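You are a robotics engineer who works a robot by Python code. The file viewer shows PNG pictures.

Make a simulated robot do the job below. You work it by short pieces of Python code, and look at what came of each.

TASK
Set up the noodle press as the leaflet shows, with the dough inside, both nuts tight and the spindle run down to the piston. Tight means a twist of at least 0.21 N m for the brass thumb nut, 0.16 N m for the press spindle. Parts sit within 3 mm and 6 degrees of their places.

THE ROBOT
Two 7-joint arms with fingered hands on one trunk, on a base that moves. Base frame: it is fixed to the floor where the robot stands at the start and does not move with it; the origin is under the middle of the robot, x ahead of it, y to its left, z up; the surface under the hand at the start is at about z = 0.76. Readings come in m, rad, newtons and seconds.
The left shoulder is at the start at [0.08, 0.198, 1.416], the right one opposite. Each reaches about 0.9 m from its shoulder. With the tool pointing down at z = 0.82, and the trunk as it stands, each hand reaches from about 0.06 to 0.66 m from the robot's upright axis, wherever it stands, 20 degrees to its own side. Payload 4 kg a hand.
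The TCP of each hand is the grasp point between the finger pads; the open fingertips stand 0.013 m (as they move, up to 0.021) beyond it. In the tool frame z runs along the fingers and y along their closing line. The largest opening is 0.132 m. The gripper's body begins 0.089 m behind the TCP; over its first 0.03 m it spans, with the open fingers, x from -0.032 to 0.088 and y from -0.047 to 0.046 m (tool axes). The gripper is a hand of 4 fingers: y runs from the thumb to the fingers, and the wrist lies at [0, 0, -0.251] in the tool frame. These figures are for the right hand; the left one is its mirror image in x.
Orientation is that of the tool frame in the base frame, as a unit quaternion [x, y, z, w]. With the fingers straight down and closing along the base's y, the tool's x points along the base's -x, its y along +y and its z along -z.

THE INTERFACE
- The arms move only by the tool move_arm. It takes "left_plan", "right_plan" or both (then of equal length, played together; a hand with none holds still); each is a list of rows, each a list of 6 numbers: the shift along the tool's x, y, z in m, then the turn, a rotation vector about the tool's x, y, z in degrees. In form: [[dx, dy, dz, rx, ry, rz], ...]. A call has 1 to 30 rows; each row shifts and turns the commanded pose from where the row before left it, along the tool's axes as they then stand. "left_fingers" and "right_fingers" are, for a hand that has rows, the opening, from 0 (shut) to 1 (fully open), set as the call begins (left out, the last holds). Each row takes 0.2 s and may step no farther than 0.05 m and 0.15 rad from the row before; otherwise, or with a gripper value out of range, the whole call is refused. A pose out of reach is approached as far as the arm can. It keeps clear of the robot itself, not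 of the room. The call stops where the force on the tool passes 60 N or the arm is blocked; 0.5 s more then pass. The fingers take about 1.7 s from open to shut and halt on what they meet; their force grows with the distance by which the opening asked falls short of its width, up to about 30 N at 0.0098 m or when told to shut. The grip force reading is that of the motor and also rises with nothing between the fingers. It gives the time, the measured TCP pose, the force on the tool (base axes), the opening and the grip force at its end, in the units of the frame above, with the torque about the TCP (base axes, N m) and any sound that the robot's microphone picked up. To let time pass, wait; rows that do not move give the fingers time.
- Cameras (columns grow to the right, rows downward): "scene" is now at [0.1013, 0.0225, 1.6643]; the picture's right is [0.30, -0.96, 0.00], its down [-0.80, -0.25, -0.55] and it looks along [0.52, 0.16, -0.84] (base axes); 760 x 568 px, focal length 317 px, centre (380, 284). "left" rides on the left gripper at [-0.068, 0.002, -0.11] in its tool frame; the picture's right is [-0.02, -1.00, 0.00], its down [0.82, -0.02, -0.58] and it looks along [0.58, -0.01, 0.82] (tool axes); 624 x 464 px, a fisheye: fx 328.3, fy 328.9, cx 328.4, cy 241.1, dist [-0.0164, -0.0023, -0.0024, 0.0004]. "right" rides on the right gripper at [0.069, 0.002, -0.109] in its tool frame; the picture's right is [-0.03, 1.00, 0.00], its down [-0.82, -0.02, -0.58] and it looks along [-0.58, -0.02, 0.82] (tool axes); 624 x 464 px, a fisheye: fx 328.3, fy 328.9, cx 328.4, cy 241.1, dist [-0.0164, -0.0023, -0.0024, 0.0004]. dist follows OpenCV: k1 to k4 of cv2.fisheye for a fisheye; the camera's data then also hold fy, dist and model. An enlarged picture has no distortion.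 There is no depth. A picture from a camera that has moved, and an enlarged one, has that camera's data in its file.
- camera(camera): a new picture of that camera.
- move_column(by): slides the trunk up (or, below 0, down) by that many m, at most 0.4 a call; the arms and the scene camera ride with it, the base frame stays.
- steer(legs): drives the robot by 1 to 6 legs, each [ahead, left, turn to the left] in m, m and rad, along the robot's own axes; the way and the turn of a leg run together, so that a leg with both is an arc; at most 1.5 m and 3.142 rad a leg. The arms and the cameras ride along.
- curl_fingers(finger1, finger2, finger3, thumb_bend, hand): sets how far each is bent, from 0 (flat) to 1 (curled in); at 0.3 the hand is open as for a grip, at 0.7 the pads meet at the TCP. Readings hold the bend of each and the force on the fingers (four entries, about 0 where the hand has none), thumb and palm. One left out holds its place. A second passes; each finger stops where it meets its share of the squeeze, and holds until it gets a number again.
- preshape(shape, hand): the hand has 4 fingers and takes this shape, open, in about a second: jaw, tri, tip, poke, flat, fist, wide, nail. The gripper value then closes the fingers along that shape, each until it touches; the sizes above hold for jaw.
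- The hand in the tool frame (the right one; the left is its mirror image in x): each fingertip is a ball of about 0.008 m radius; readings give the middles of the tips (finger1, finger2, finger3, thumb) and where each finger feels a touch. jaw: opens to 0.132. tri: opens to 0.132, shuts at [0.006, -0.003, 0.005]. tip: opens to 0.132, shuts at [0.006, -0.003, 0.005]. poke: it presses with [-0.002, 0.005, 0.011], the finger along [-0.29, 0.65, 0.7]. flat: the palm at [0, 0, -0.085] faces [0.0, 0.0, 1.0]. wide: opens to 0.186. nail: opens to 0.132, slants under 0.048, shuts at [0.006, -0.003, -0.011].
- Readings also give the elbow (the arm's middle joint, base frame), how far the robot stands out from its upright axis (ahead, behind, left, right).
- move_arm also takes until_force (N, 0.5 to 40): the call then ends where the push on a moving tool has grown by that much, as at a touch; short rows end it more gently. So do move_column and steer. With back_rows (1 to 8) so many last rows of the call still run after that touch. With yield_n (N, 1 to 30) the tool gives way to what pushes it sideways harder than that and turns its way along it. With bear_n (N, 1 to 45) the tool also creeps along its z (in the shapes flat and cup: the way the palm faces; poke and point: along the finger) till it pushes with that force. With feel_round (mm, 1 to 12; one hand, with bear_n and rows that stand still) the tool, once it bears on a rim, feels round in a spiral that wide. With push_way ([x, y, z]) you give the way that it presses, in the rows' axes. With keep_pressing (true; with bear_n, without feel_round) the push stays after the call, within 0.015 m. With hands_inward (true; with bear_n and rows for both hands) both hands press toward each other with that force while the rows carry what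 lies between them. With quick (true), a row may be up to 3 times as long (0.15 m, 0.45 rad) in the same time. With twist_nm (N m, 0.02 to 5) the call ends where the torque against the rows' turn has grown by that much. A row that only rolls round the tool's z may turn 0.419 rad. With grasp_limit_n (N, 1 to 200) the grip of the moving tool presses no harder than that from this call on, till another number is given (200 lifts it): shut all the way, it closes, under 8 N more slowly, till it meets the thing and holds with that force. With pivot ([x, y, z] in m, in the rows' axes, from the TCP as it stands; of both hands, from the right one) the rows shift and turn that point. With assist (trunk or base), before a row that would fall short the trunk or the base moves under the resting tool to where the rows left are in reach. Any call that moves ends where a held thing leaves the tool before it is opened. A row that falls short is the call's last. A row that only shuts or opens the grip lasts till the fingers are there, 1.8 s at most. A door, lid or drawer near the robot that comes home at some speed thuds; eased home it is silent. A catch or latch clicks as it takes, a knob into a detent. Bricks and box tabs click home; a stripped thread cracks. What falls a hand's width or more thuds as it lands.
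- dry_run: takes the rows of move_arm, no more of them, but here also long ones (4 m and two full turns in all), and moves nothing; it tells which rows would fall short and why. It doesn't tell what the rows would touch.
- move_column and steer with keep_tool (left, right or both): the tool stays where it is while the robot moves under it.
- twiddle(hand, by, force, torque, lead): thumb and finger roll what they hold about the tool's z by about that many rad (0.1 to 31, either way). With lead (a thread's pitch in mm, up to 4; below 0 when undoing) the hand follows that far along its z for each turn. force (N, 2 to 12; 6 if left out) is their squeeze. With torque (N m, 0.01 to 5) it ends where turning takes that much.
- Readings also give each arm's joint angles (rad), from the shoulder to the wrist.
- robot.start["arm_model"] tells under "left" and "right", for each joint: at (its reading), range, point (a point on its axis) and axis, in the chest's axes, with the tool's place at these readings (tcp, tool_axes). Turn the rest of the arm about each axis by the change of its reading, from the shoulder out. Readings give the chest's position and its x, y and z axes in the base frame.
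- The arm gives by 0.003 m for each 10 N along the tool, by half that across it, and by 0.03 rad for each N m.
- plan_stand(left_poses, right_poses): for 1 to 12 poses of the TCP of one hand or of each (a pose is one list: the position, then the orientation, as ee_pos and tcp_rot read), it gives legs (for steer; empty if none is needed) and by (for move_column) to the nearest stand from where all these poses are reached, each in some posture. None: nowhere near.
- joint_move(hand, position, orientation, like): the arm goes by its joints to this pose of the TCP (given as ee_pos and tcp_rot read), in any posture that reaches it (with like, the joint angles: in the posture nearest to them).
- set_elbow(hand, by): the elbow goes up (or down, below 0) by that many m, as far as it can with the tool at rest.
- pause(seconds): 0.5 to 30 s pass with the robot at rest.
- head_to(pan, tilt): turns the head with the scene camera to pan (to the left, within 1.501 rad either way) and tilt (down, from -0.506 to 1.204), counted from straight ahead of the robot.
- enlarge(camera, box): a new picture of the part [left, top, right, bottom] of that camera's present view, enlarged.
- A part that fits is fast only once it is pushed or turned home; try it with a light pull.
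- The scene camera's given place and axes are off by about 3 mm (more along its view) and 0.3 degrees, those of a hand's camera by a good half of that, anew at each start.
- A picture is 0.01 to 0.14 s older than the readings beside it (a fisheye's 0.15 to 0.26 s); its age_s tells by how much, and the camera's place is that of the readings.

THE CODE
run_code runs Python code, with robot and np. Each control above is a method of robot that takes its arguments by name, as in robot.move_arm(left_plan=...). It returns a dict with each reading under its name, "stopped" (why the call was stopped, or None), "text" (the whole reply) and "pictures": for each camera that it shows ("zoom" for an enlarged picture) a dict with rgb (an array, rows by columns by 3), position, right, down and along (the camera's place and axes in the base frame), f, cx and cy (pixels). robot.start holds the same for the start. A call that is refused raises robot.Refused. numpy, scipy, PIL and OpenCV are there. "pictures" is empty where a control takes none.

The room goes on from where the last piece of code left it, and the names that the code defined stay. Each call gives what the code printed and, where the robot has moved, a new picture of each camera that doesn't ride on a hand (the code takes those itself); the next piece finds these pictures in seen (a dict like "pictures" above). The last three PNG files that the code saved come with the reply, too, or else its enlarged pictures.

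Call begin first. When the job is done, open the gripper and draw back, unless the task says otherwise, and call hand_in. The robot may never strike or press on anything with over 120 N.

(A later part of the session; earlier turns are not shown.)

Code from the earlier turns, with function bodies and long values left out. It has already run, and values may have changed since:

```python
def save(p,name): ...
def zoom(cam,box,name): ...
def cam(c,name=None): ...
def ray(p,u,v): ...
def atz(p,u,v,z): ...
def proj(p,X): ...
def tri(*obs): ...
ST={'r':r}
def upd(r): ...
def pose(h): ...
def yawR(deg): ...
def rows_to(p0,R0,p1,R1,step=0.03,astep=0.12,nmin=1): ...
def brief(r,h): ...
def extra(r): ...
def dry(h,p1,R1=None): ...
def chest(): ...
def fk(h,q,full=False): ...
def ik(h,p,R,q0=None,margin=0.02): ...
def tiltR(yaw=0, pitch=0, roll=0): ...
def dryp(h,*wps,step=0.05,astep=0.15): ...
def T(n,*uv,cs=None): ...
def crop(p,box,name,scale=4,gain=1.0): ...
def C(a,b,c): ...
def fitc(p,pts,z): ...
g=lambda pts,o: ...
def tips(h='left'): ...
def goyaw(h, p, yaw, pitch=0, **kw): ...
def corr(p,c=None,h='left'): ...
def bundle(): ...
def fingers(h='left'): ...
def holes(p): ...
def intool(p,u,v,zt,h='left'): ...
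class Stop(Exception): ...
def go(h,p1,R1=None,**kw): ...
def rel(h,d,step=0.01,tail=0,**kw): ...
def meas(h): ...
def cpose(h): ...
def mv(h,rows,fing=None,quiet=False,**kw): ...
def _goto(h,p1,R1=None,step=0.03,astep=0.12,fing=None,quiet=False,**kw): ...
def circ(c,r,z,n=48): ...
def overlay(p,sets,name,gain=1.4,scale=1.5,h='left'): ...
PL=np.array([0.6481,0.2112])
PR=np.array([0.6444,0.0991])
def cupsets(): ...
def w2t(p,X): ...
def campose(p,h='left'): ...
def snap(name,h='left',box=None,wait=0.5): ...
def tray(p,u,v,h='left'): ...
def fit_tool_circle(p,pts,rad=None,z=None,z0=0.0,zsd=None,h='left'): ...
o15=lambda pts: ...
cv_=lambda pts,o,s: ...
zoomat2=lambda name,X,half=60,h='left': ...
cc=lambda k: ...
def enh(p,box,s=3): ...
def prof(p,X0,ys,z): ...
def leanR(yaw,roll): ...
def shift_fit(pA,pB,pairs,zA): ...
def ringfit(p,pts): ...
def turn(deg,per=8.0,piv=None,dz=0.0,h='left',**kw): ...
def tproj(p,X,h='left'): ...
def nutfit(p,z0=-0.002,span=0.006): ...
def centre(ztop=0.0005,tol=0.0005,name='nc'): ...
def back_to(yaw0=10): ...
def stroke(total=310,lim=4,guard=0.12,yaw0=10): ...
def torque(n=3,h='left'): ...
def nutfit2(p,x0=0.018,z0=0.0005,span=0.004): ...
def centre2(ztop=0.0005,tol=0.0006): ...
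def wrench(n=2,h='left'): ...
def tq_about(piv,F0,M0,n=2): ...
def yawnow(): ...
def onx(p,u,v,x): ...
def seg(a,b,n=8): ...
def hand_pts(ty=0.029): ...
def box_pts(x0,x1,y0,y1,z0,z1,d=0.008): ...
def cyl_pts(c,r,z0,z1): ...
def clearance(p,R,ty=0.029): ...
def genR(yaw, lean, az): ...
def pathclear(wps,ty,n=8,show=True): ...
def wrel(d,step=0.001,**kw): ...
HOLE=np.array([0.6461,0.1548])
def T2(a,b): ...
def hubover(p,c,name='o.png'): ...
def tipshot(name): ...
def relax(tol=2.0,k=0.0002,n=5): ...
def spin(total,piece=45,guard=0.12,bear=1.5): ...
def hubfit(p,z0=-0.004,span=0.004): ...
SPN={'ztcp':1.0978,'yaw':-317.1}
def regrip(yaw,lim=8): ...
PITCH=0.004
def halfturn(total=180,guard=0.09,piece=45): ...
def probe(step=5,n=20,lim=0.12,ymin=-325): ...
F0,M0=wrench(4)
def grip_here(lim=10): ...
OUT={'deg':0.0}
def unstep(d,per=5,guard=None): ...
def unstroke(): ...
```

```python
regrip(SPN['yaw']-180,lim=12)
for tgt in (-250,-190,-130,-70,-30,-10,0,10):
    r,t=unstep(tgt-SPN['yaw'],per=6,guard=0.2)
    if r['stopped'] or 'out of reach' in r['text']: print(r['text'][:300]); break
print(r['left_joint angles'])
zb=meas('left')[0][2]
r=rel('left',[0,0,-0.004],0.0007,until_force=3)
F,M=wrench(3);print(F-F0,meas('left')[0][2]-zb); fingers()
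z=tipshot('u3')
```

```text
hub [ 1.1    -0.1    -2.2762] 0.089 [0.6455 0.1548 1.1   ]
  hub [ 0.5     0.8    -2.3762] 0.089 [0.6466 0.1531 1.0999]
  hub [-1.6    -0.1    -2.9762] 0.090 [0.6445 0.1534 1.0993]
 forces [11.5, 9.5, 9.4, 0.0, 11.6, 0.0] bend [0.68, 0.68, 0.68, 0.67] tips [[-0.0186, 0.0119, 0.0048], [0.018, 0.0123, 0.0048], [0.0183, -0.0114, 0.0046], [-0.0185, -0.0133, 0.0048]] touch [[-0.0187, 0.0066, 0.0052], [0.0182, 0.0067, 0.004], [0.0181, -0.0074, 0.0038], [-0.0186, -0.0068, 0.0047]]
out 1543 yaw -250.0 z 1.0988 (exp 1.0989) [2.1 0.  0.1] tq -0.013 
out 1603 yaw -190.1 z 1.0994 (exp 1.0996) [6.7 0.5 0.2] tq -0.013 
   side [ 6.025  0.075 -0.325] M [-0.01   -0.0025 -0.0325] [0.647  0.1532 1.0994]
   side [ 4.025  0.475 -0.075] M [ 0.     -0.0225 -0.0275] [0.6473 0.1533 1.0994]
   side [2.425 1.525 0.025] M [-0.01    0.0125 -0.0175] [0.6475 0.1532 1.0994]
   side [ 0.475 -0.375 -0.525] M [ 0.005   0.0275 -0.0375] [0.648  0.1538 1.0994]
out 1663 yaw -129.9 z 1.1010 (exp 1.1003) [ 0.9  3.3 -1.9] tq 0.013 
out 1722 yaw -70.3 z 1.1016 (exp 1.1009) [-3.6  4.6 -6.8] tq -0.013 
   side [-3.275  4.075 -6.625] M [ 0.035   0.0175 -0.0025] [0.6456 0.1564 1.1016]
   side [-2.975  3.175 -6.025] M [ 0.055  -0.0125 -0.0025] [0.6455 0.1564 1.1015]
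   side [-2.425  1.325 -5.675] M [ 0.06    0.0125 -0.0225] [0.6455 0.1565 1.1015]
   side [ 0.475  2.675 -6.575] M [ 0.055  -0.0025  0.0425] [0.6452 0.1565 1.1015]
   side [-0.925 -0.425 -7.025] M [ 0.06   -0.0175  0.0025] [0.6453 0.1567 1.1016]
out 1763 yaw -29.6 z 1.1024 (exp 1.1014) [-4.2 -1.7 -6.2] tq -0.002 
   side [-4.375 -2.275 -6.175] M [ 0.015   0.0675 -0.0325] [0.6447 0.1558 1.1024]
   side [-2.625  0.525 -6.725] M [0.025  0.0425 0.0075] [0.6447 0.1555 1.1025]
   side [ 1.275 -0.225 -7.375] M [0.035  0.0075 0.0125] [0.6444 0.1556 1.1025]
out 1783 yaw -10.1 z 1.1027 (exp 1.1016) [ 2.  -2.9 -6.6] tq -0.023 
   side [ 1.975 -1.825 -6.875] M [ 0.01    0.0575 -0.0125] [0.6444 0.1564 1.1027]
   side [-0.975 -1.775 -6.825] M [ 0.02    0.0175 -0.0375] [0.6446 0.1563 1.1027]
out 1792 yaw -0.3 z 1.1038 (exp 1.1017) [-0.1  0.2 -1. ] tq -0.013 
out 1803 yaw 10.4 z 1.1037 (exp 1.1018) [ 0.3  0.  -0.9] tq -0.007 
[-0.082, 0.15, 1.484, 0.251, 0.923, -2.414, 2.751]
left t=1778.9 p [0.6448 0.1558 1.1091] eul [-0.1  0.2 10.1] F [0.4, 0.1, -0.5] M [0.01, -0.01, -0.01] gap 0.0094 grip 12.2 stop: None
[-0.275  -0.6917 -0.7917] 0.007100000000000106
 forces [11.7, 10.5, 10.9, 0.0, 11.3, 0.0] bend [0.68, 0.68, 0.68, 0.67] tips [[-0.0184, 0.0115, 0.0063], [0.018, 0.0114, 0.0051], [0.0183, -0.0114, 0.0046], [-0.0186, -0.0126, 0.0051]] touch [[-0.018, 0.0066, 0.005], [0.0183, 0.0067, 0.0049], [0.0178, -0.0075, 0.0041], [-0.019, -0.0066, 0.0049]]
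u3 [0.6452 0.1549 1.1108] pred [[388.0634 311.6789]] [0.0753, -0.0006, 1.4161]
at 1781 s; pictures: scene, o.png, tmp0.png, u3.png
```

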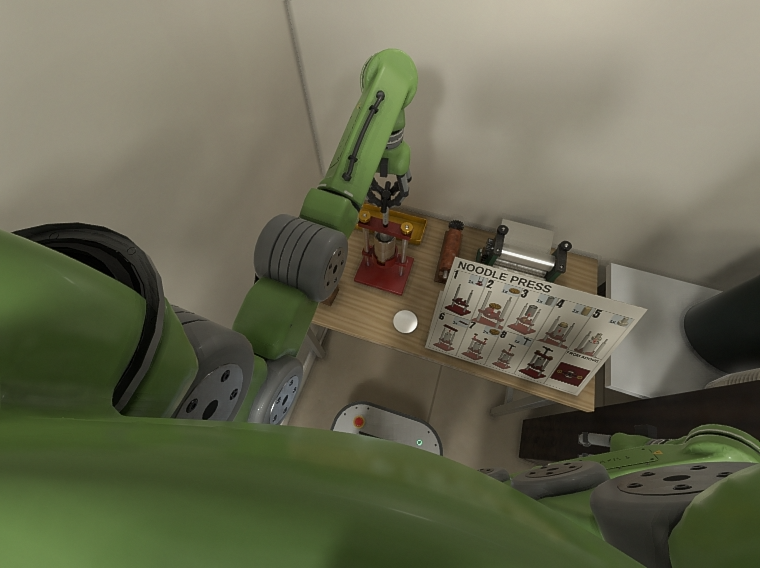

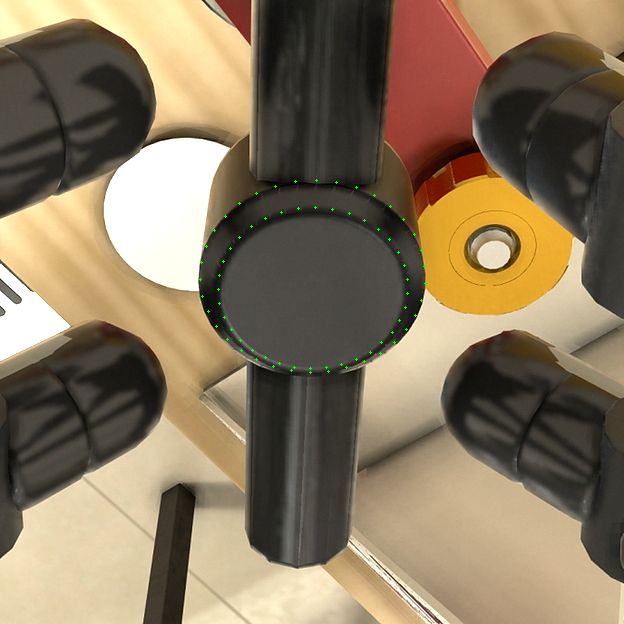

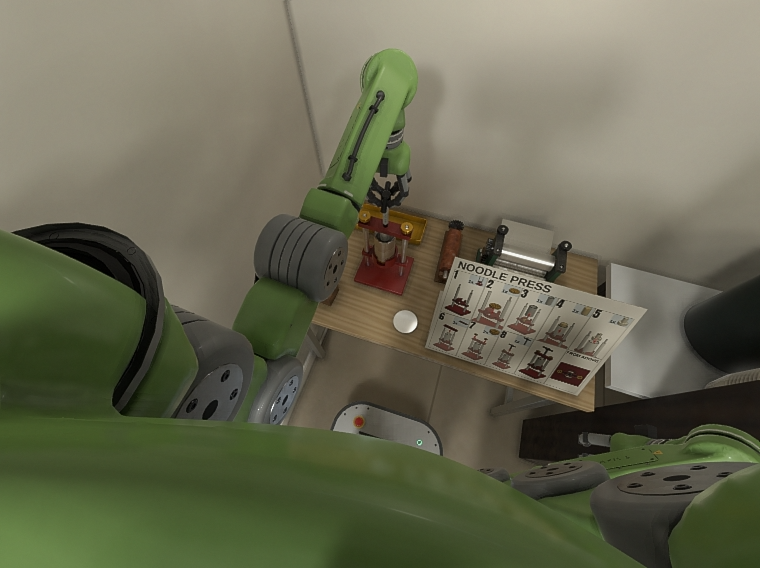

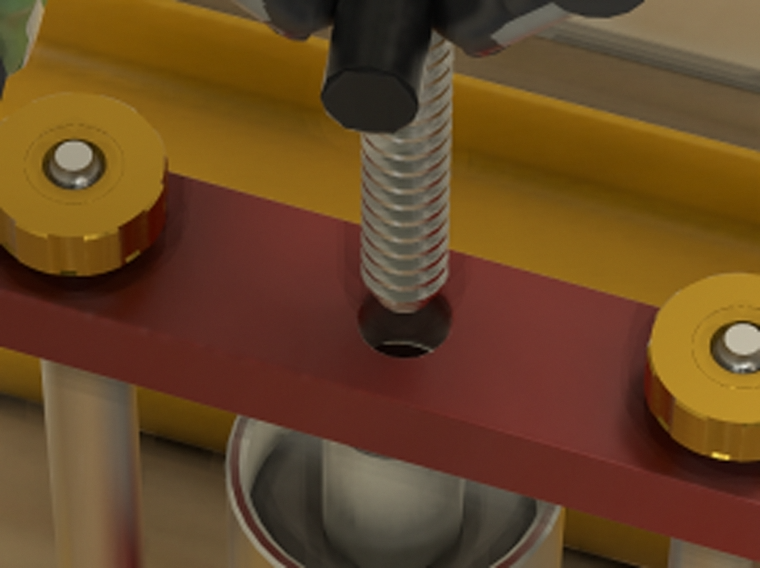

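```python
r=rel('left',[0,0,-0.003],0.003,quiet=True)
r=turn(yawnow()+101.2,per=10)
SPN['yaw']=yawnow(); ST['yawleft']=SPN['yaw']
p=snap('v0',box=[230,20,430,300]); P,R=p['tcp']
print(proj(corr(p),[np.r_[np.array(PL)[:2],1.0198],np.r_[np.array(PR)[:2],1.0198]]))
p=snap('v1',box=[250,150,410,310]); c,s=hubfit(p,-0.003);print(c,s,P+R.apply(c)); hubover(p,c)
z=tipshot('v2'); print(proj(z,np.r_[HOLE,1.002]))
```

```text
left t=1784.6 p [0.6452 0.1546 1.1123] eul [  -0.1   -0.1 -101.3] F [0.7, -0.9, -0.7] M [-0.05, -0.03, 0.02] gap 0.0094 grip 12.5 stop: None
[[325.1046 469.5462]
 [278.8086 142.4868]]
[-0.001   0.0002 -0.003 ] 0.08231748686555632 [0.6452 0.1546 1.1162]
v2 [0.6451 0.1547 1.1123] pred [[387.5019 327.0846]] [0.0767, 0.0007, 1.4178]
[[388.7757 352.5546]]
at 1786 s; pictures: scene, o.png, tmp0.png, v2.png
```

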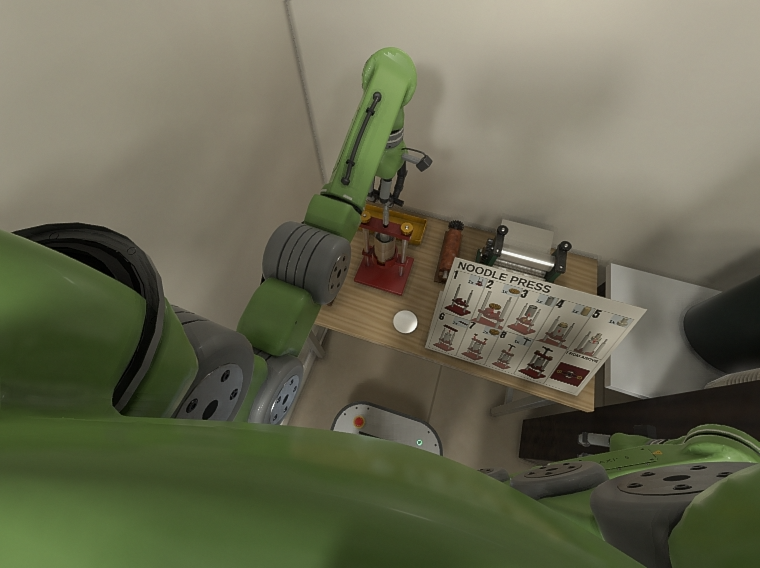

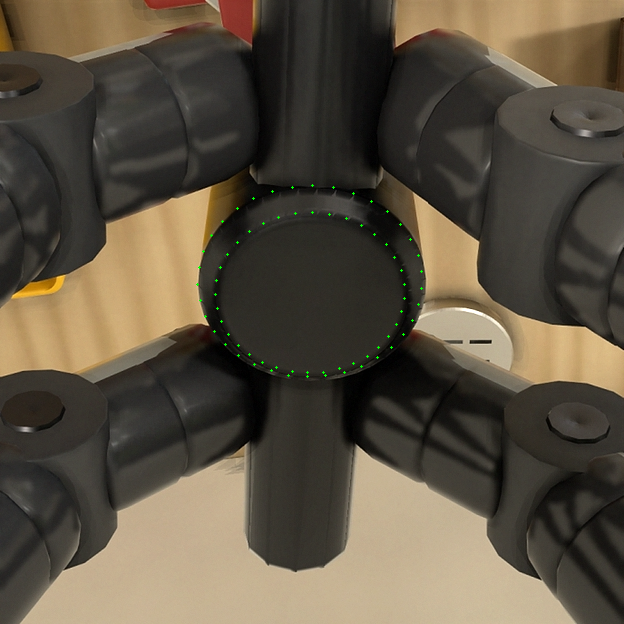

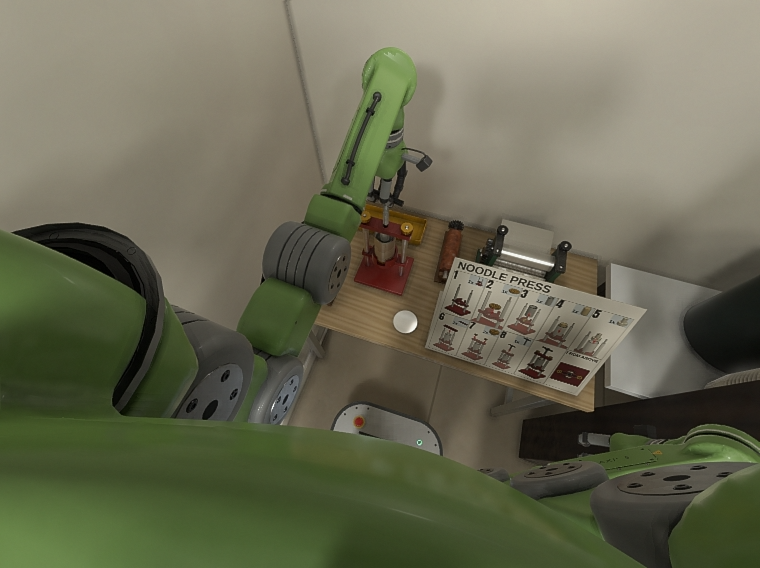

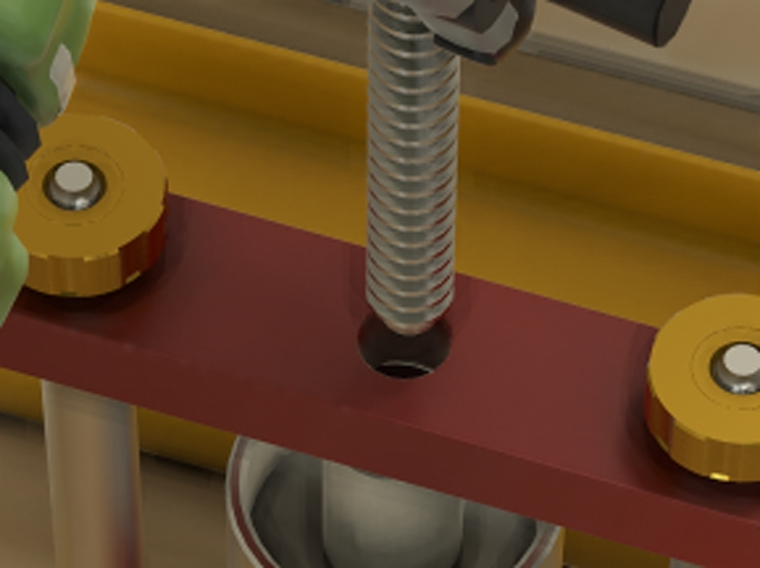

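```python
FH,MH=wrench(3)
r=wrel([0.0008,0.0008,-0.004],0.002,until_force=3)
r=rel('left',[0,0,0.012],0.001,until_force=3)
print(wrench(3)[0]-FH)
z=tipshot('v3')
p=snap('v4',box=[230,20,430,300]); print(yawnow())
```

```text
left t=1789.1 p [0.6461 0.1584 1.1082] eul [  -0.2   -0.  -101.1] F [-1.0, 0.3, -1.4] M [-0.01, -0.02, 0.02] gap 0.0089 grip 12.1 stop: None
left t=1791.2 p [0.6465 0.1558 1.1022] eul [  -0.2   -0.  -101.1] F [3.9, 0.9, -2.5] M [0.05, -0.02, -0.04] gap 0.0087 grip 11.6 stop: stopped in row 8 (left hand): the force on the tool changed by as much as was asked; the commanded pose now lies on the row's line, as far along as the tool got
   > stopped in row 8 (left hand): the force on the tool changed by as much as was asked; the commanded pose now lies on the row's line, as far along as the tool got
[ 2.7333  0.6    -1.7667]
v3 [0.6464 0.1558 1.1022] pred [[382.0773 311.943 ]] [0.0768, -0.0015, 1.4178]
-101.0342500361607
at 1794 s; pictures: scene, tmp0.png, v3.png, v4.png
```

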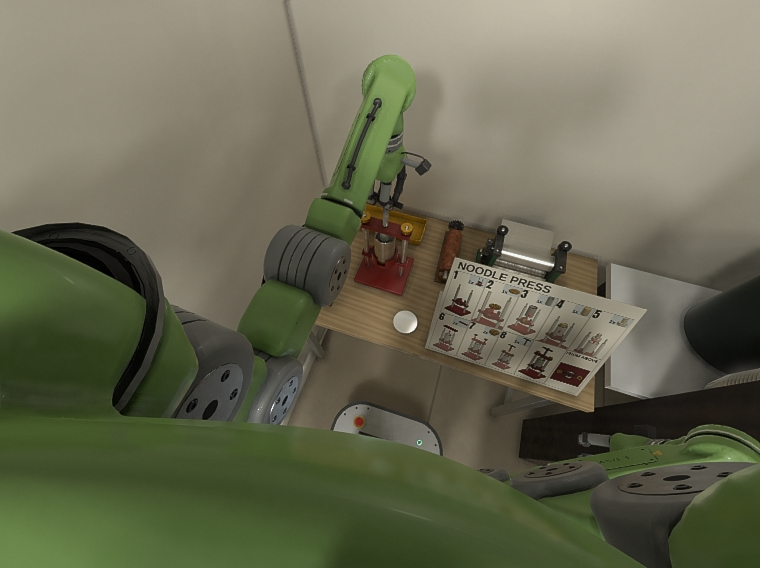

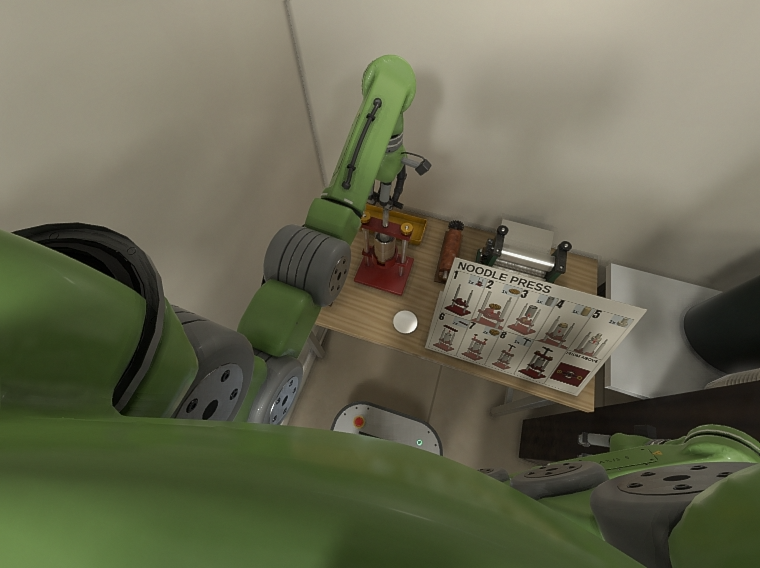

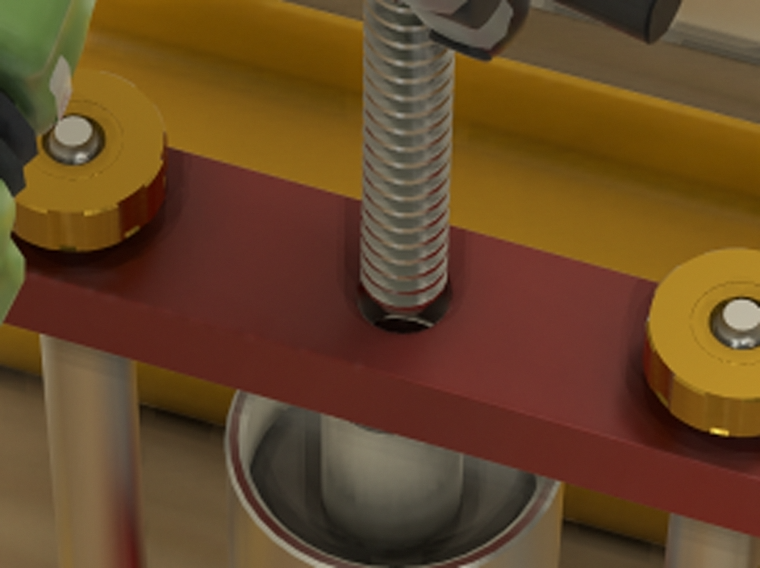

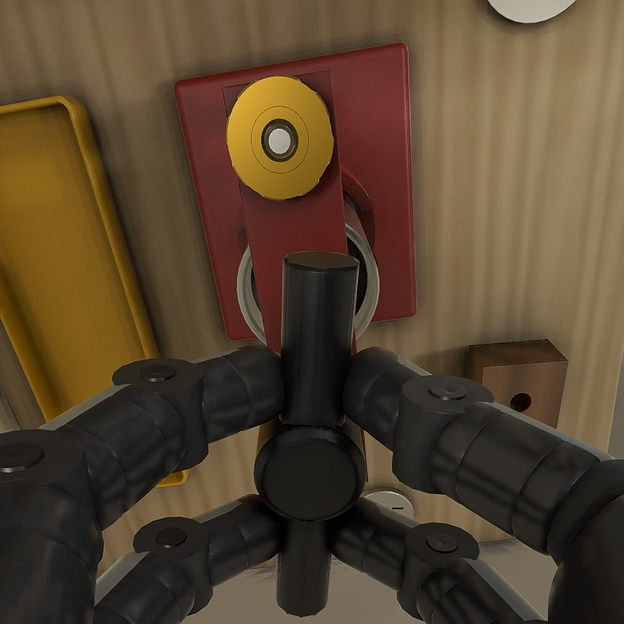

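```python
relax(tol=2.0)
SPN['yaw']=yawnow(); SPN['ztcp']=1.1020; ya=yawnow(); IN0=SPN['yaw']
r=turn(60,per=6,bear_n=1.5,twist_nm=0.12)
dd=(ya-yawnow()+10)%360-10; SPN['yaw']-=dd; SPN['ztcp']-=PITCH*dd/360
relax(tol=2.5)
r=halfturn(SPN['yaw']+315,guard=0.12)
zb=meas('left')[0][2]
r=rel('left',[0,0,-0.003],0.0007,until_force=4)
F,M=wrench(3);print(F-F0,meas('left')[0][2]-zb); fingers()
z=tipshot('v5')
```

```text
side [ 2.875  0.275 -2.575] M [ 0.02    0.0125 -0.0225] [0.6465 0.1558 1.1022]
   side [ 0.325 -0.225 -3.825] M [-0.005   0.0125 -0.0025] [0.6467 0.1559 1.1023]
left t=1799.4 p [0.6465 0.1551 1.1021] eul [   0.3   -0.2 -161.1] F [4.8, -1.3, -0.7] M [0.0, -0.05, -0.01] gap 0.0086 grip 11.4 stop: None
   side [ 4.175 -1.925 -0.925] M [ 0.005  -0.0375  0.0375] [0.6465 0.1551 1.1021]
   side [ 1.175 -0.775 -1.025] M [ 0.015  -0.0525  0.0375] [0.6468 0.155  1.1021]
yaw -206.2 z 1.1001 (exp 1.1008) [-0.125 -3.225 -0.675] tq 0.053 None
yaw -251.3 z 1.0999 (exp 1.1003) [-1.625 -4.875  0.725] tq 0.053 None
   side [-1.925 -5.275  1.225] M [0.005  0.0175 0.0475] [0.6458 0.1546 1.0999]
   side [-1.875 -3.975  0.875] M [-0.03    0.0025  0.0425] [0.6458 0.1546 1.0999]
   side [-0.625 -2.775  1.225] M [-0.015   0.0025  0.0075] [0.6456 0.1545 1.0999]
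   side [ 0.425 -0.425  2.125] M [0.01   0.0175 0.0075] [0.6456 0.1544 1.0998]
yaw -296.4 z 1.0992 (exp 1.0998) [-3.925  0.075  2.375] tq 0.068 None
   side [-3.675  0.675  2.475] M [-0.045   0.0625  0.0825] [0.645  0.1535 1.0992]
   side [-0.425 -0.275  1.275] M [-0.035   0.0125  0.0125] [0.6447 0.1535 1.0992]
yaw -315.5 z 1.0989 (exp 1.0996) [-0.775  1.875  1.625] tq 0.037 None
left t=1825.5 p [0.6446 0.1539 1.0992] eul [ 0.   0.1 45.1] F [-4.0, -0.2, -2.7] M [-0.01, 0.02, 0.03] gap 0.0088 grip 12.2 stop: None
[-2.7417 -0.2917 -3.1583] 0.00029999999999996696
 forces [13.5, 10.8, 11.4, 0.0, 11.5, 0.0] bend [0.68, 0.68, 0.68, 0.67] tips [[-0.0173, 0.0116, 0.0067], [0.0178, 0.0121, 0.0047], [0.0183, -0.0114, 0.0046], [-0.0183, -0.0123, 0.0043]] touch [[-0.0184, 0.0071, 0.0046], [0.0177, 0.0074, 0.0038], [0.0178, -0.0067, 0.0042], [-0.0192, -0.0075, 0.0049]]
v5 [0.6445 0.1538 1.0992] pred [[390.5769 313.3122]] [0.0751, -0.0003, 1.4217]
at 1828 s; pictures: scene, tmp0.png, v5.png
```

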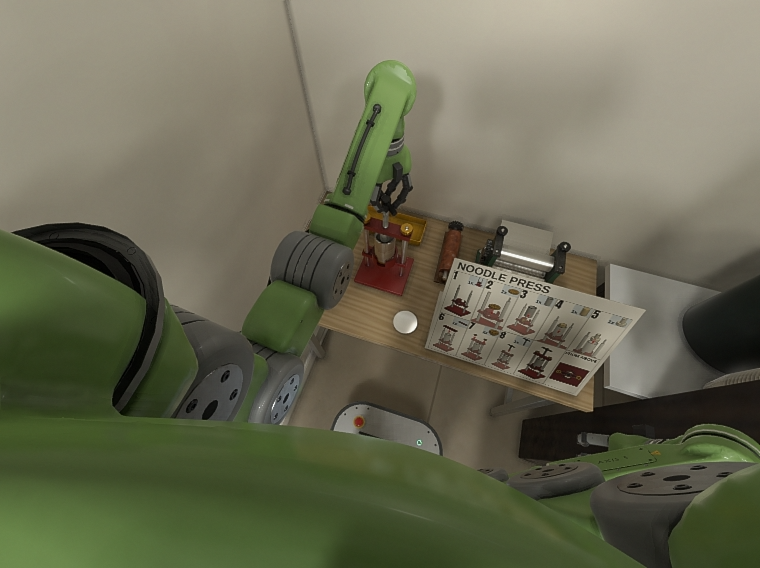

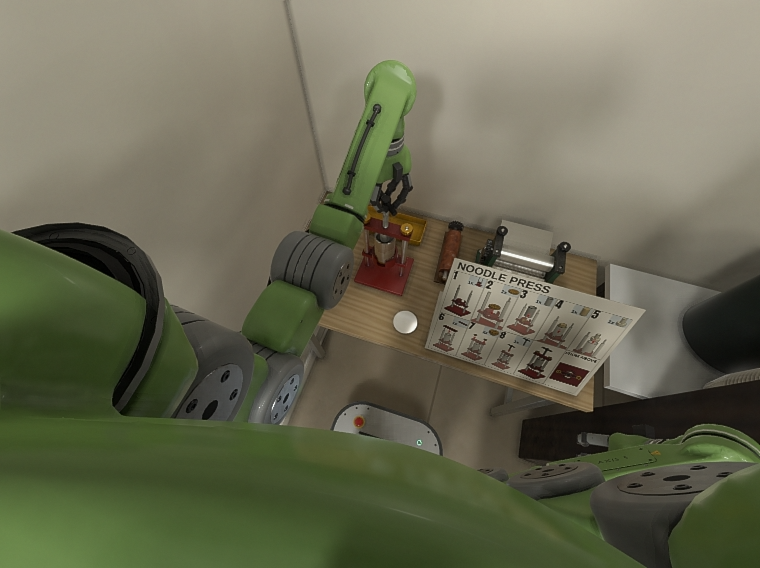

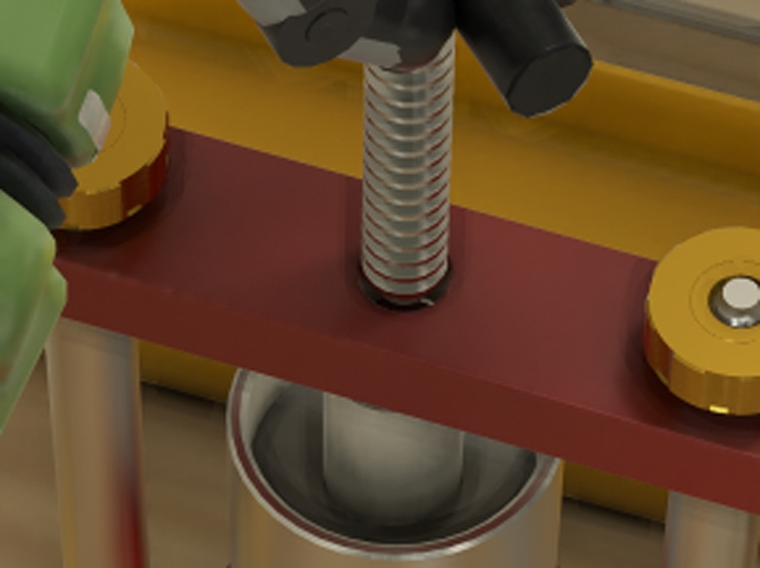

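```python
r=rel('left',[0,0,0.001],0.001,quiet=True)
for i in range(4):
    regrip(SPN['yaw']+180,lim=10); r=halfturn(SPN['yaw']+315,guard=0.11,piece=60)
    if r['stopped']: break
print(i); z=tipshot('v6')
```

```text
hub [-0.4   -0.1   -3.418] 0.081 [0.6464 0.1556 1.1002]
 forces [8.8, 8.8, 7.9, 0.0, 9.0, 0.0] bend [0.68, 0.68, 0.67, 0.66] tips [[-0.0178, 0.012, 0.0052], [0.0181, 0.0121, 0.005], [0.0184, -0.0132, 0.0056], [-0.0197, -0.0134, 0.0056]] touch [[-0.0174, 0.0066, 0.0038], [0.0172, 0.0062, 0.0044], [0.0182, -0.0085, 0.0044], [-0.0185, -0.0078, 0.0039]]
yaw -195.3 z 1.0976 (exp 1.0990) [ 0.525 -1.875  0.125] tq 0.053 None
yaw -255.3 z 1.0967 (exp 1.0983) [-3.075 -1.225  1.525] tq 0.068 None
yaw -314.8 z 1.0970 (exp 1.0976) [-2.575 -1.125  1.725] tq 0.077 None
  hub [-0.1     0.8    -3.7253] 0.086 [0.6471 0.1565 1.0979]
  hub [-1.3    -0.1    -4.4253] 0.083 [0.6469 0.1563 1.0972]
  hub [-0.1    -0.4    -4.0253] 0.085 [0.6459 0.1539 1.0976]
 forces [9.5, 9.1, 9.8, 0.0, 9.4, 0.0] bend [0.68, 0.68, 0.67, 0.67] tips [[-0.0179, 0.0116, 0.0056], [0.0174, 0.011, 0.0051], [0.0173, -0.0133, 0.0057], [-0.0186, -0.0128, 0.0058]] touch [[-0.0188, 0.0068, 0.0055], [0.0184, 0.0057, 0.0059], [0.0189, -0.0089, 0.0051], [-0.0177, -0.0071, 0.0058]]
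yaw -194.8 z 1.0963 (exp 1.0970) [-1.925  2.175  1.125] tq 0.042 None
yaw -254.4 z 1.0963 (exp 1.0963) [-0.275  1.925  1.675] tq 0.028 None
yaw -314.7 z 1.0938 (exp 1.0956) [0.075 1.925 1.375] tq 0.028 None
  hub [-0.7    -0.4    -5.2271] 0.087 [0.6473 0.1556 1.0944]
  hub [-0.4     0.2    -5.7271] 0.085 [0.6465 0.1545 1.0939]
 forces [9.7, 8.1, 9.5, 0.1, 8.9, 0.1] bend [0.67, 0.68, 0.68, 0.67] tips [[-0.0177, 0.0119, 0.0061], [0.0183, 0.0122, 0.0051], [0.0181, -0.0119, 0.0048], [-0.0187, -0.0123, 0.0057]] touch [[-0.0177, 0.007, 0.0039], [0.0185, 0.007, 0.0042], [0.0181, -0.0073, 0.0037], [-0.0189, -0.0059, 0.0042]]
yaw -194.3 z 1.0928 (exp 1.0950) [-1.475  0.525  0.175] tq 0.042 None
yaw -254.3 z 1.0926 (exp 1.0943) [-0.675 -0.225  0.125] tq 0.062 None
yaw -314.6 z 1.0912 (exp 1.0936) [-0.275 -0.825  0.025] tq 0.022 None
  hub [ 0.5    -0.4    -4.1275] 0.085 [0.6465 0.1544 1.0935]
 forces [9.3, 8.4, 8.4, 0.0, 10.8, 0.0] bend [0.67, 0.68, 0.68, 0.69] tips [[-0.0177, 0.0126, 0.0056], [0.0184, 0.0123, 0.0058], [0.0176, -0.0124, 0.005], [-0.0194, -0.0105, 0.0055]] touch [[-0.0192, 0.0082, 0.0045], [0.0179, 0.0064, 0.0046], [0.019, -0.0066, 0.0047], [-0.0186, -0.0059, 0.0036]]
yaw -194.3 z 1.0912 (exp 1.0930) [-1.525  1.975 -0.475] tq 0.068 None
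yaw -254.3 z 1.0919 (exp 1.0923) [0.125 2.075 1.825] tq 0.022 None
yaw -314.3 z 1.0891 (exp 1.0916) [ 1.125 -0.475  1.425] tq 0.038 None
3
v6 [0.6462 0.1532 1.0891] pred [[382.7252 319.5904]] [0.0753, -0.0015, 1.4237]
at 1924 s; pictures: scene, o.png, tmp0.png, v6.png
```

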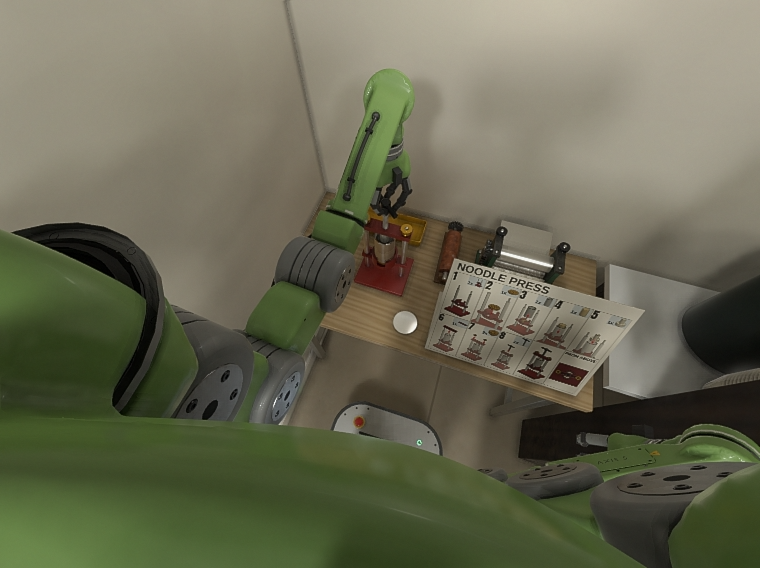

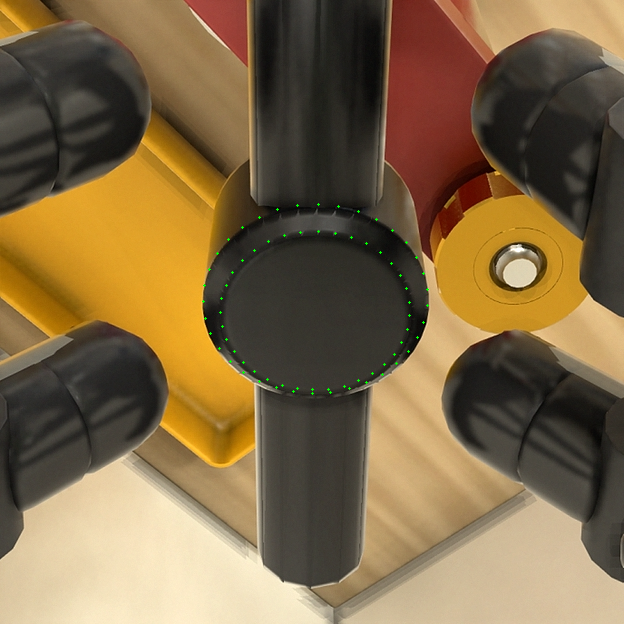

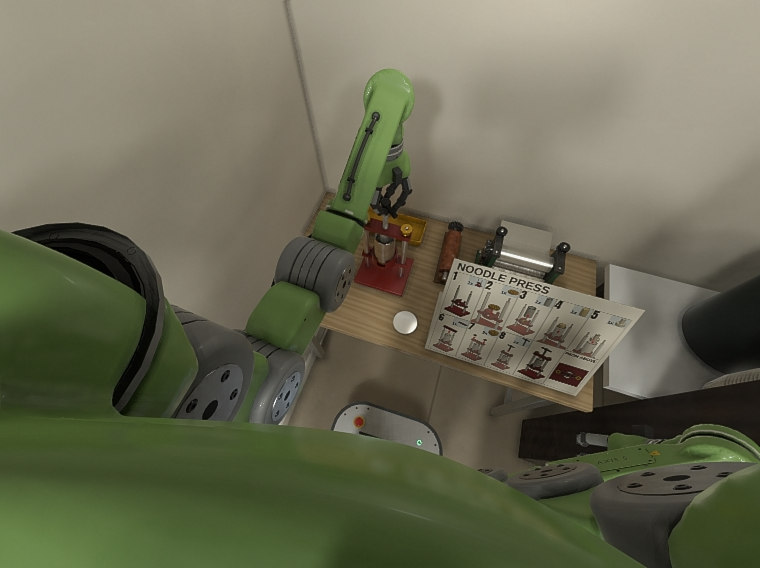

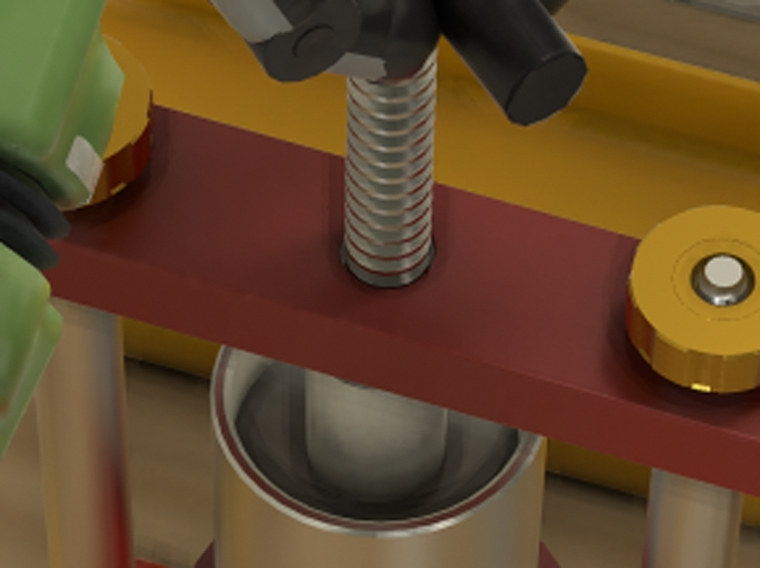

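```python
for i in range(4):
    regrip(SPN['yaw']+180.5,lim=10); r=halfturn(SPN['yaw']+315,guard=0.11,piece=60)
    if r['stopped']: break
print(i); z=tipshot('v7')
```

```text
hub [ 0.5     0.5    -2.3313] 0.086 [0.6456 0.1553 1.0933]
 forces [9.4, 8.5, 8.8, 0.0, 8.8, 0.0] bend [0.67, 0.68, 0.67, 0.67] tips [[-0.0188, 0.0134, 0.0051], [0.0185, 0.0124, 0.005], [0.0186, -0.0125, 0.0052], [-0.0196, -0.0108, 0.0046]] touch [[-0.0192, 0.0081, 0.0054], [0.0177, 0.0067, 0.0054], [0.0188, -0.0077, 0.0044], [-0.0185, -0.0061, 0.0055]]
yaw -193.7 z 1.0903 (exp 1.0910) [ 0.875 -0.675  1.625] tq 0.013 None
yaw -254.1 z 1.0899 (exp 1.0903) [ 0.625 -0.675  1.325] tq 0.028 None
yaw -314.2 z 1.0900 (exp 1.0896) [-2.425 -1.075  1.825] tq 0.058 None
yaw -315.2 z 1.0900 (exp 1.0896) [ 0.175 -0.875  1.525] tq 0.042 None
  hub [-1.6     0.2    -3.8155] 0.088 [0.647  0.1561 1.0898]
  hub [ 1.7     0.5    -2.9155] 0.085 [0.6462 0.1533 1.0907]
  hub [-1.     -0.7    -4.4155] 0.087 [0.6478 0.1548 1.0892]
 forces [9.3, 9.0, 9.7, 0.0, 9.8, 0.0] bend [0.68, 0.68, 0.67, 0.67] tips [[-0.0178, 0.0121, 0.0058], [0.0175, 0.0107, 0.005], [0.0178, -0.0129, 0.0048], [-0.0189, -0.0122, 0.0046]] touch [[-0.0187, 0.0068, 0.0035], [0.0179, 0.0064, 0.0041], [0.019, -0.0078, 0.003], [-0.018, -0.0068, 0.0043]]
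yaw -195.2 z 1.0891 (exp 1.0889) [ 0.225 -0.975 -0.025] tq 0.033 None
yaw -255.4 z 1.0864 (exp 1.0883) [-0.075  0.025  1.475] tq 0.038 None
yaw -315.2 z 1.0867 (exp 1.0876) [-3.675 -3.725 -0.075] tq 0.048 None
   side [-3.575 -3.775  0.125] M [-0.015   0.0425  0.0575] [0.6457 0.1545 1.0867]
   side [-2.575 -1.475 -0.525] M [-0.005   0.0425  0.0525] [0.6456 0.1543 1.0867]
   side [-0.475 -1.225 -0.175] M [0.005  0.0325 0.0475] [0.6454 0.1543 1.0867]
  hub [ 0.5     0.5    -3.6097] 0.087 [0.6462 0.1559 1.088 ]
 forces [9.6, 8.8, 8.1, 0.0, 8.6, 0.0] bend [0.68, 0.68, 0.67, 0.66] tips [[-0.0182, 0.0113, 0.005], [0.0176, 0.0112, 0.0053], [0.0181, -0.0134, 0.0048], [-0.019, -0.0128, 0.0044]] touch [[-0.0191, 0.0067, 0.004], [0.0184, 0.0058, 0.0044], [0.0191, -0.0084, 0.0046], [-0.0177, -0.0069, 0.0037]]
yaw -194.8 z 1.0856 (exp 1.0869) [ 0.325 -0.725  2.375] tq 0.033 None
yaw -255.3 z 1.0840 (exp 1.0863) [-3.375 -0.875  1.775] tq 0.048 None
yaw -315.1 z 1.0829 (exp 1.0856) [-1.375  1.875  1.725] tq 0.038 None
  hub [ 0.5     0.8    -5.3056] 0.084 [0.645  0.1553 1.0843]
  hub [-0.4    -0.7    -5.5056] 0.091 [0.6467 0.1553 1.0841]
  hub [ 0.5     0.2    -5.0056] 0.085 [0.6449 0.1539 1.0846]
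 forces [8.8, 9.8, 9.1, 0.1, 7.3, 0.0] bend [0.68, 0.68, 0.67, 0.66] tips [[-0.0175, 0.0121, 0.0043], [0.0185, 0.0111, 0.0051], [0.0188, -0.0129, 0.0055], [-0.0191, -0.0132, 0.0034]] touch [[-0.0182, 0.0069, 0.0042], [0.0183, 0.0057, 0.004], [0.018, -0.0077, 0.0036], [-0.0185, -0.0066, 0.0031]]
yaw -194.7 z 1.0830 (exp 1.0849) [-0.525 -1.075  0.575] tq 0.038 None
yaw -254.8 z 1.0826 (exp 1.0843) [0.025 0.025 0.175] tq 0.042 None
yaw -314.8 z 1.0812 (exp 1.0836) [1.975 3.225 0.325] tq 0.102 None
   side [2.125 2.125 0.225] M [-0.02    0.0225  0.0475] [0.6457 0.1554 1.0812]
   side [ 0.375 -0.275 -0.075] M [-0.03    0.0175  0.0175] [0.6458 0.1556 1.0812]
3
v7 [0.6458 0.1556 1.0812] pred [[381.3918 317.1134]] [0.0752, 0.0005, 1.4243]
at 2030 s; pictures: scene, o.png, tmp0.png, v7.png
```

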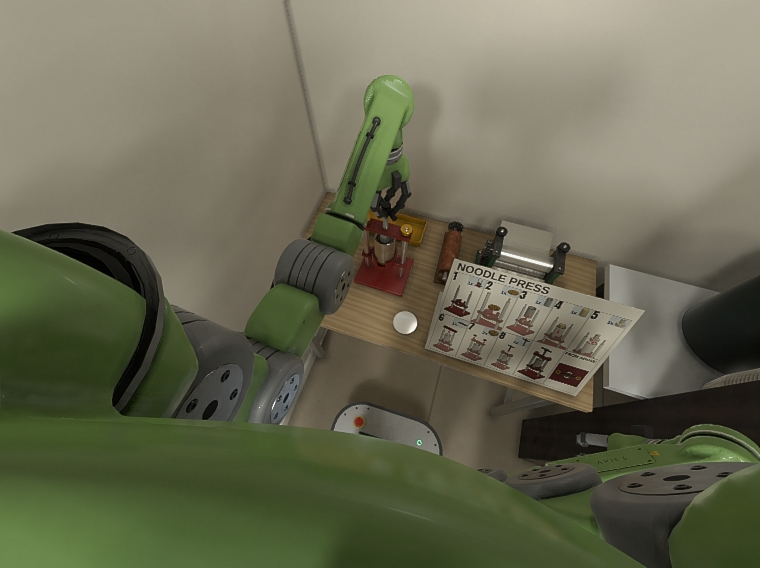

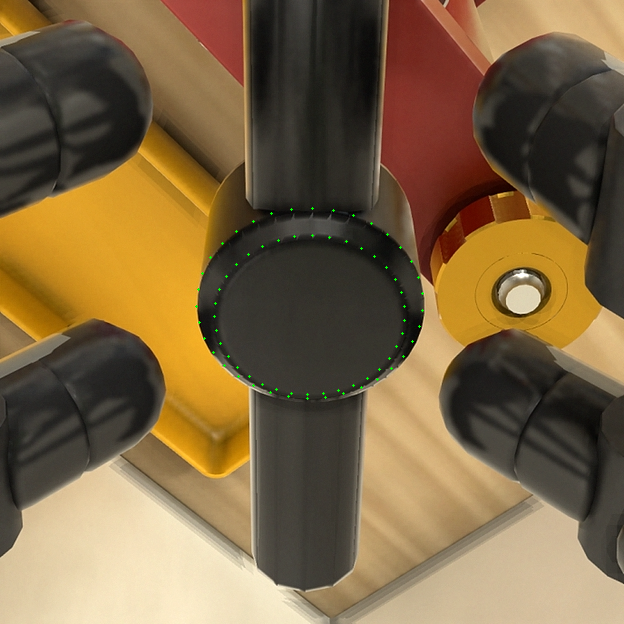

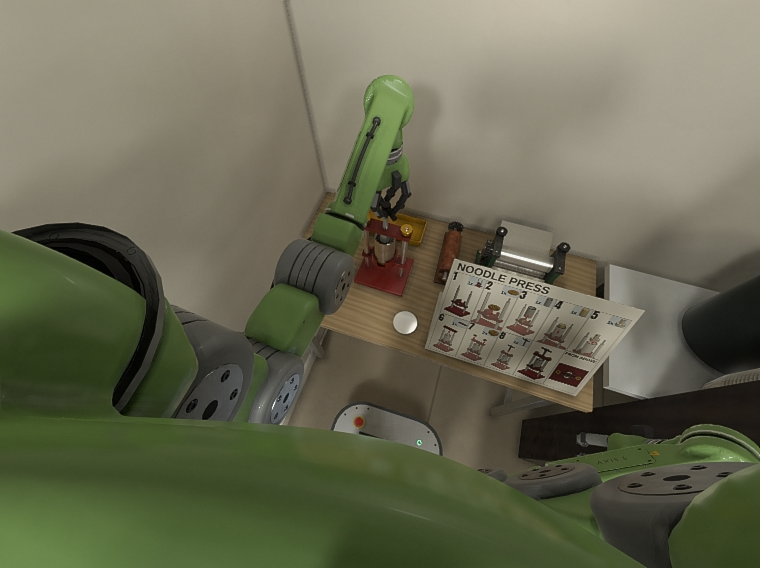

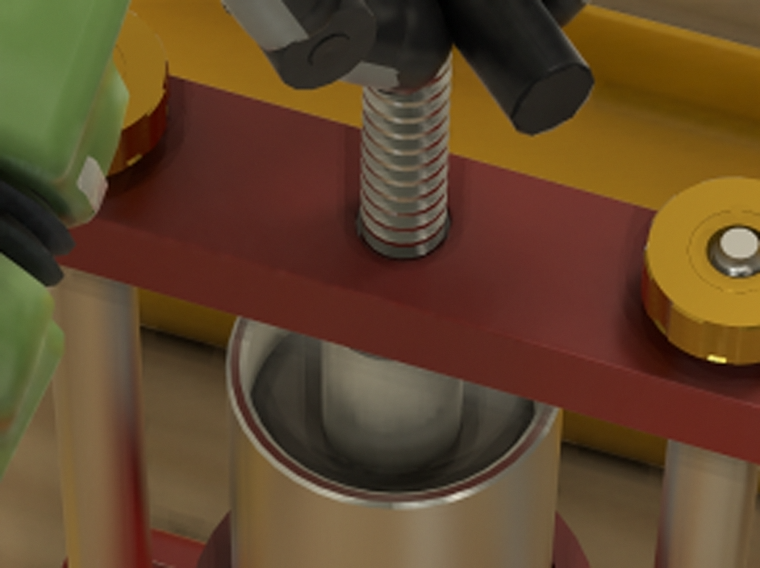

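```python
SPN['ztcp']+=0.0005
regrip(SPN['yaw']+180.5,lim=12); r=halfturn(SPN['yaw']+240,guard=0.11,piece=35)
if not r['stopped']:
    print(probe(3,22,lim=0.11,ymin=-318))
p=snap('w0',box=[230,20,430,300])
```

```text
hub [ 0.2     0.2    -3.8032] 0.088 [0.646  0.1554 1.0843]
 forces [9.8, 11.4, 11.2, 0.1, 9.9, 0.0] bend [0.67, 0.68, 0.68, 0.67] tips [[-0.0178, 0.0128, 0.005], [0.0172, 0.0116, 0.0045], [0.0186, -0.0122, 0.0049], [-0.0176, -0.0119, 0.0047]] touch [[-0.0183, 0.0068, 0.0043], [0.0185, 0.0074, 0.0044], [0.0181, -0.0071, 0.0048], [-0.0175, -0.0069, 0.004]]
yaw -169.5 z 1.0822 (exp 1.0837) [-0.225 -0.425  0.175] tq 0.042 None
yaw -204.7 z 1.0821 (exp 1.0833) [ 0.375 -0.325 -0.175] tq 0.033 None
yaw -239.7 z 1.0819 (exp 1.0829) [ 2.675 -0.175  0.275] tq 0.013 None
yaw -242.7 z 1.0818 [-0.9  1.8  0. ] tq 0.043 
yaw -245.6 z 1.0818 [ 0.1 -0.5  0.3] tq 0.016 
yaw -248.9 z 1.0817 [2.3 0.4 0. ] tq 0.036 
yaw -251.6 z 1.0816 [-0.4  1.2  0. ] tq 0.029 
yaw -254.5 z 1.0816 [-0.7  1.7 -0. ] tq 0.036 
yaw -257.2 z 1.0816 [-1.3  1.9 -0.1] tq 0.076 
yaw -260.4 z 1.0812 [-0.3  1.6  0.2] tq 0.079 
yaw -263.3 z 1.0811 [-0.3 -0.6 -0.2] tq 0.129 
torque
at 2073 s; pictures: scene, hb.png, o.png, w0.png
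```

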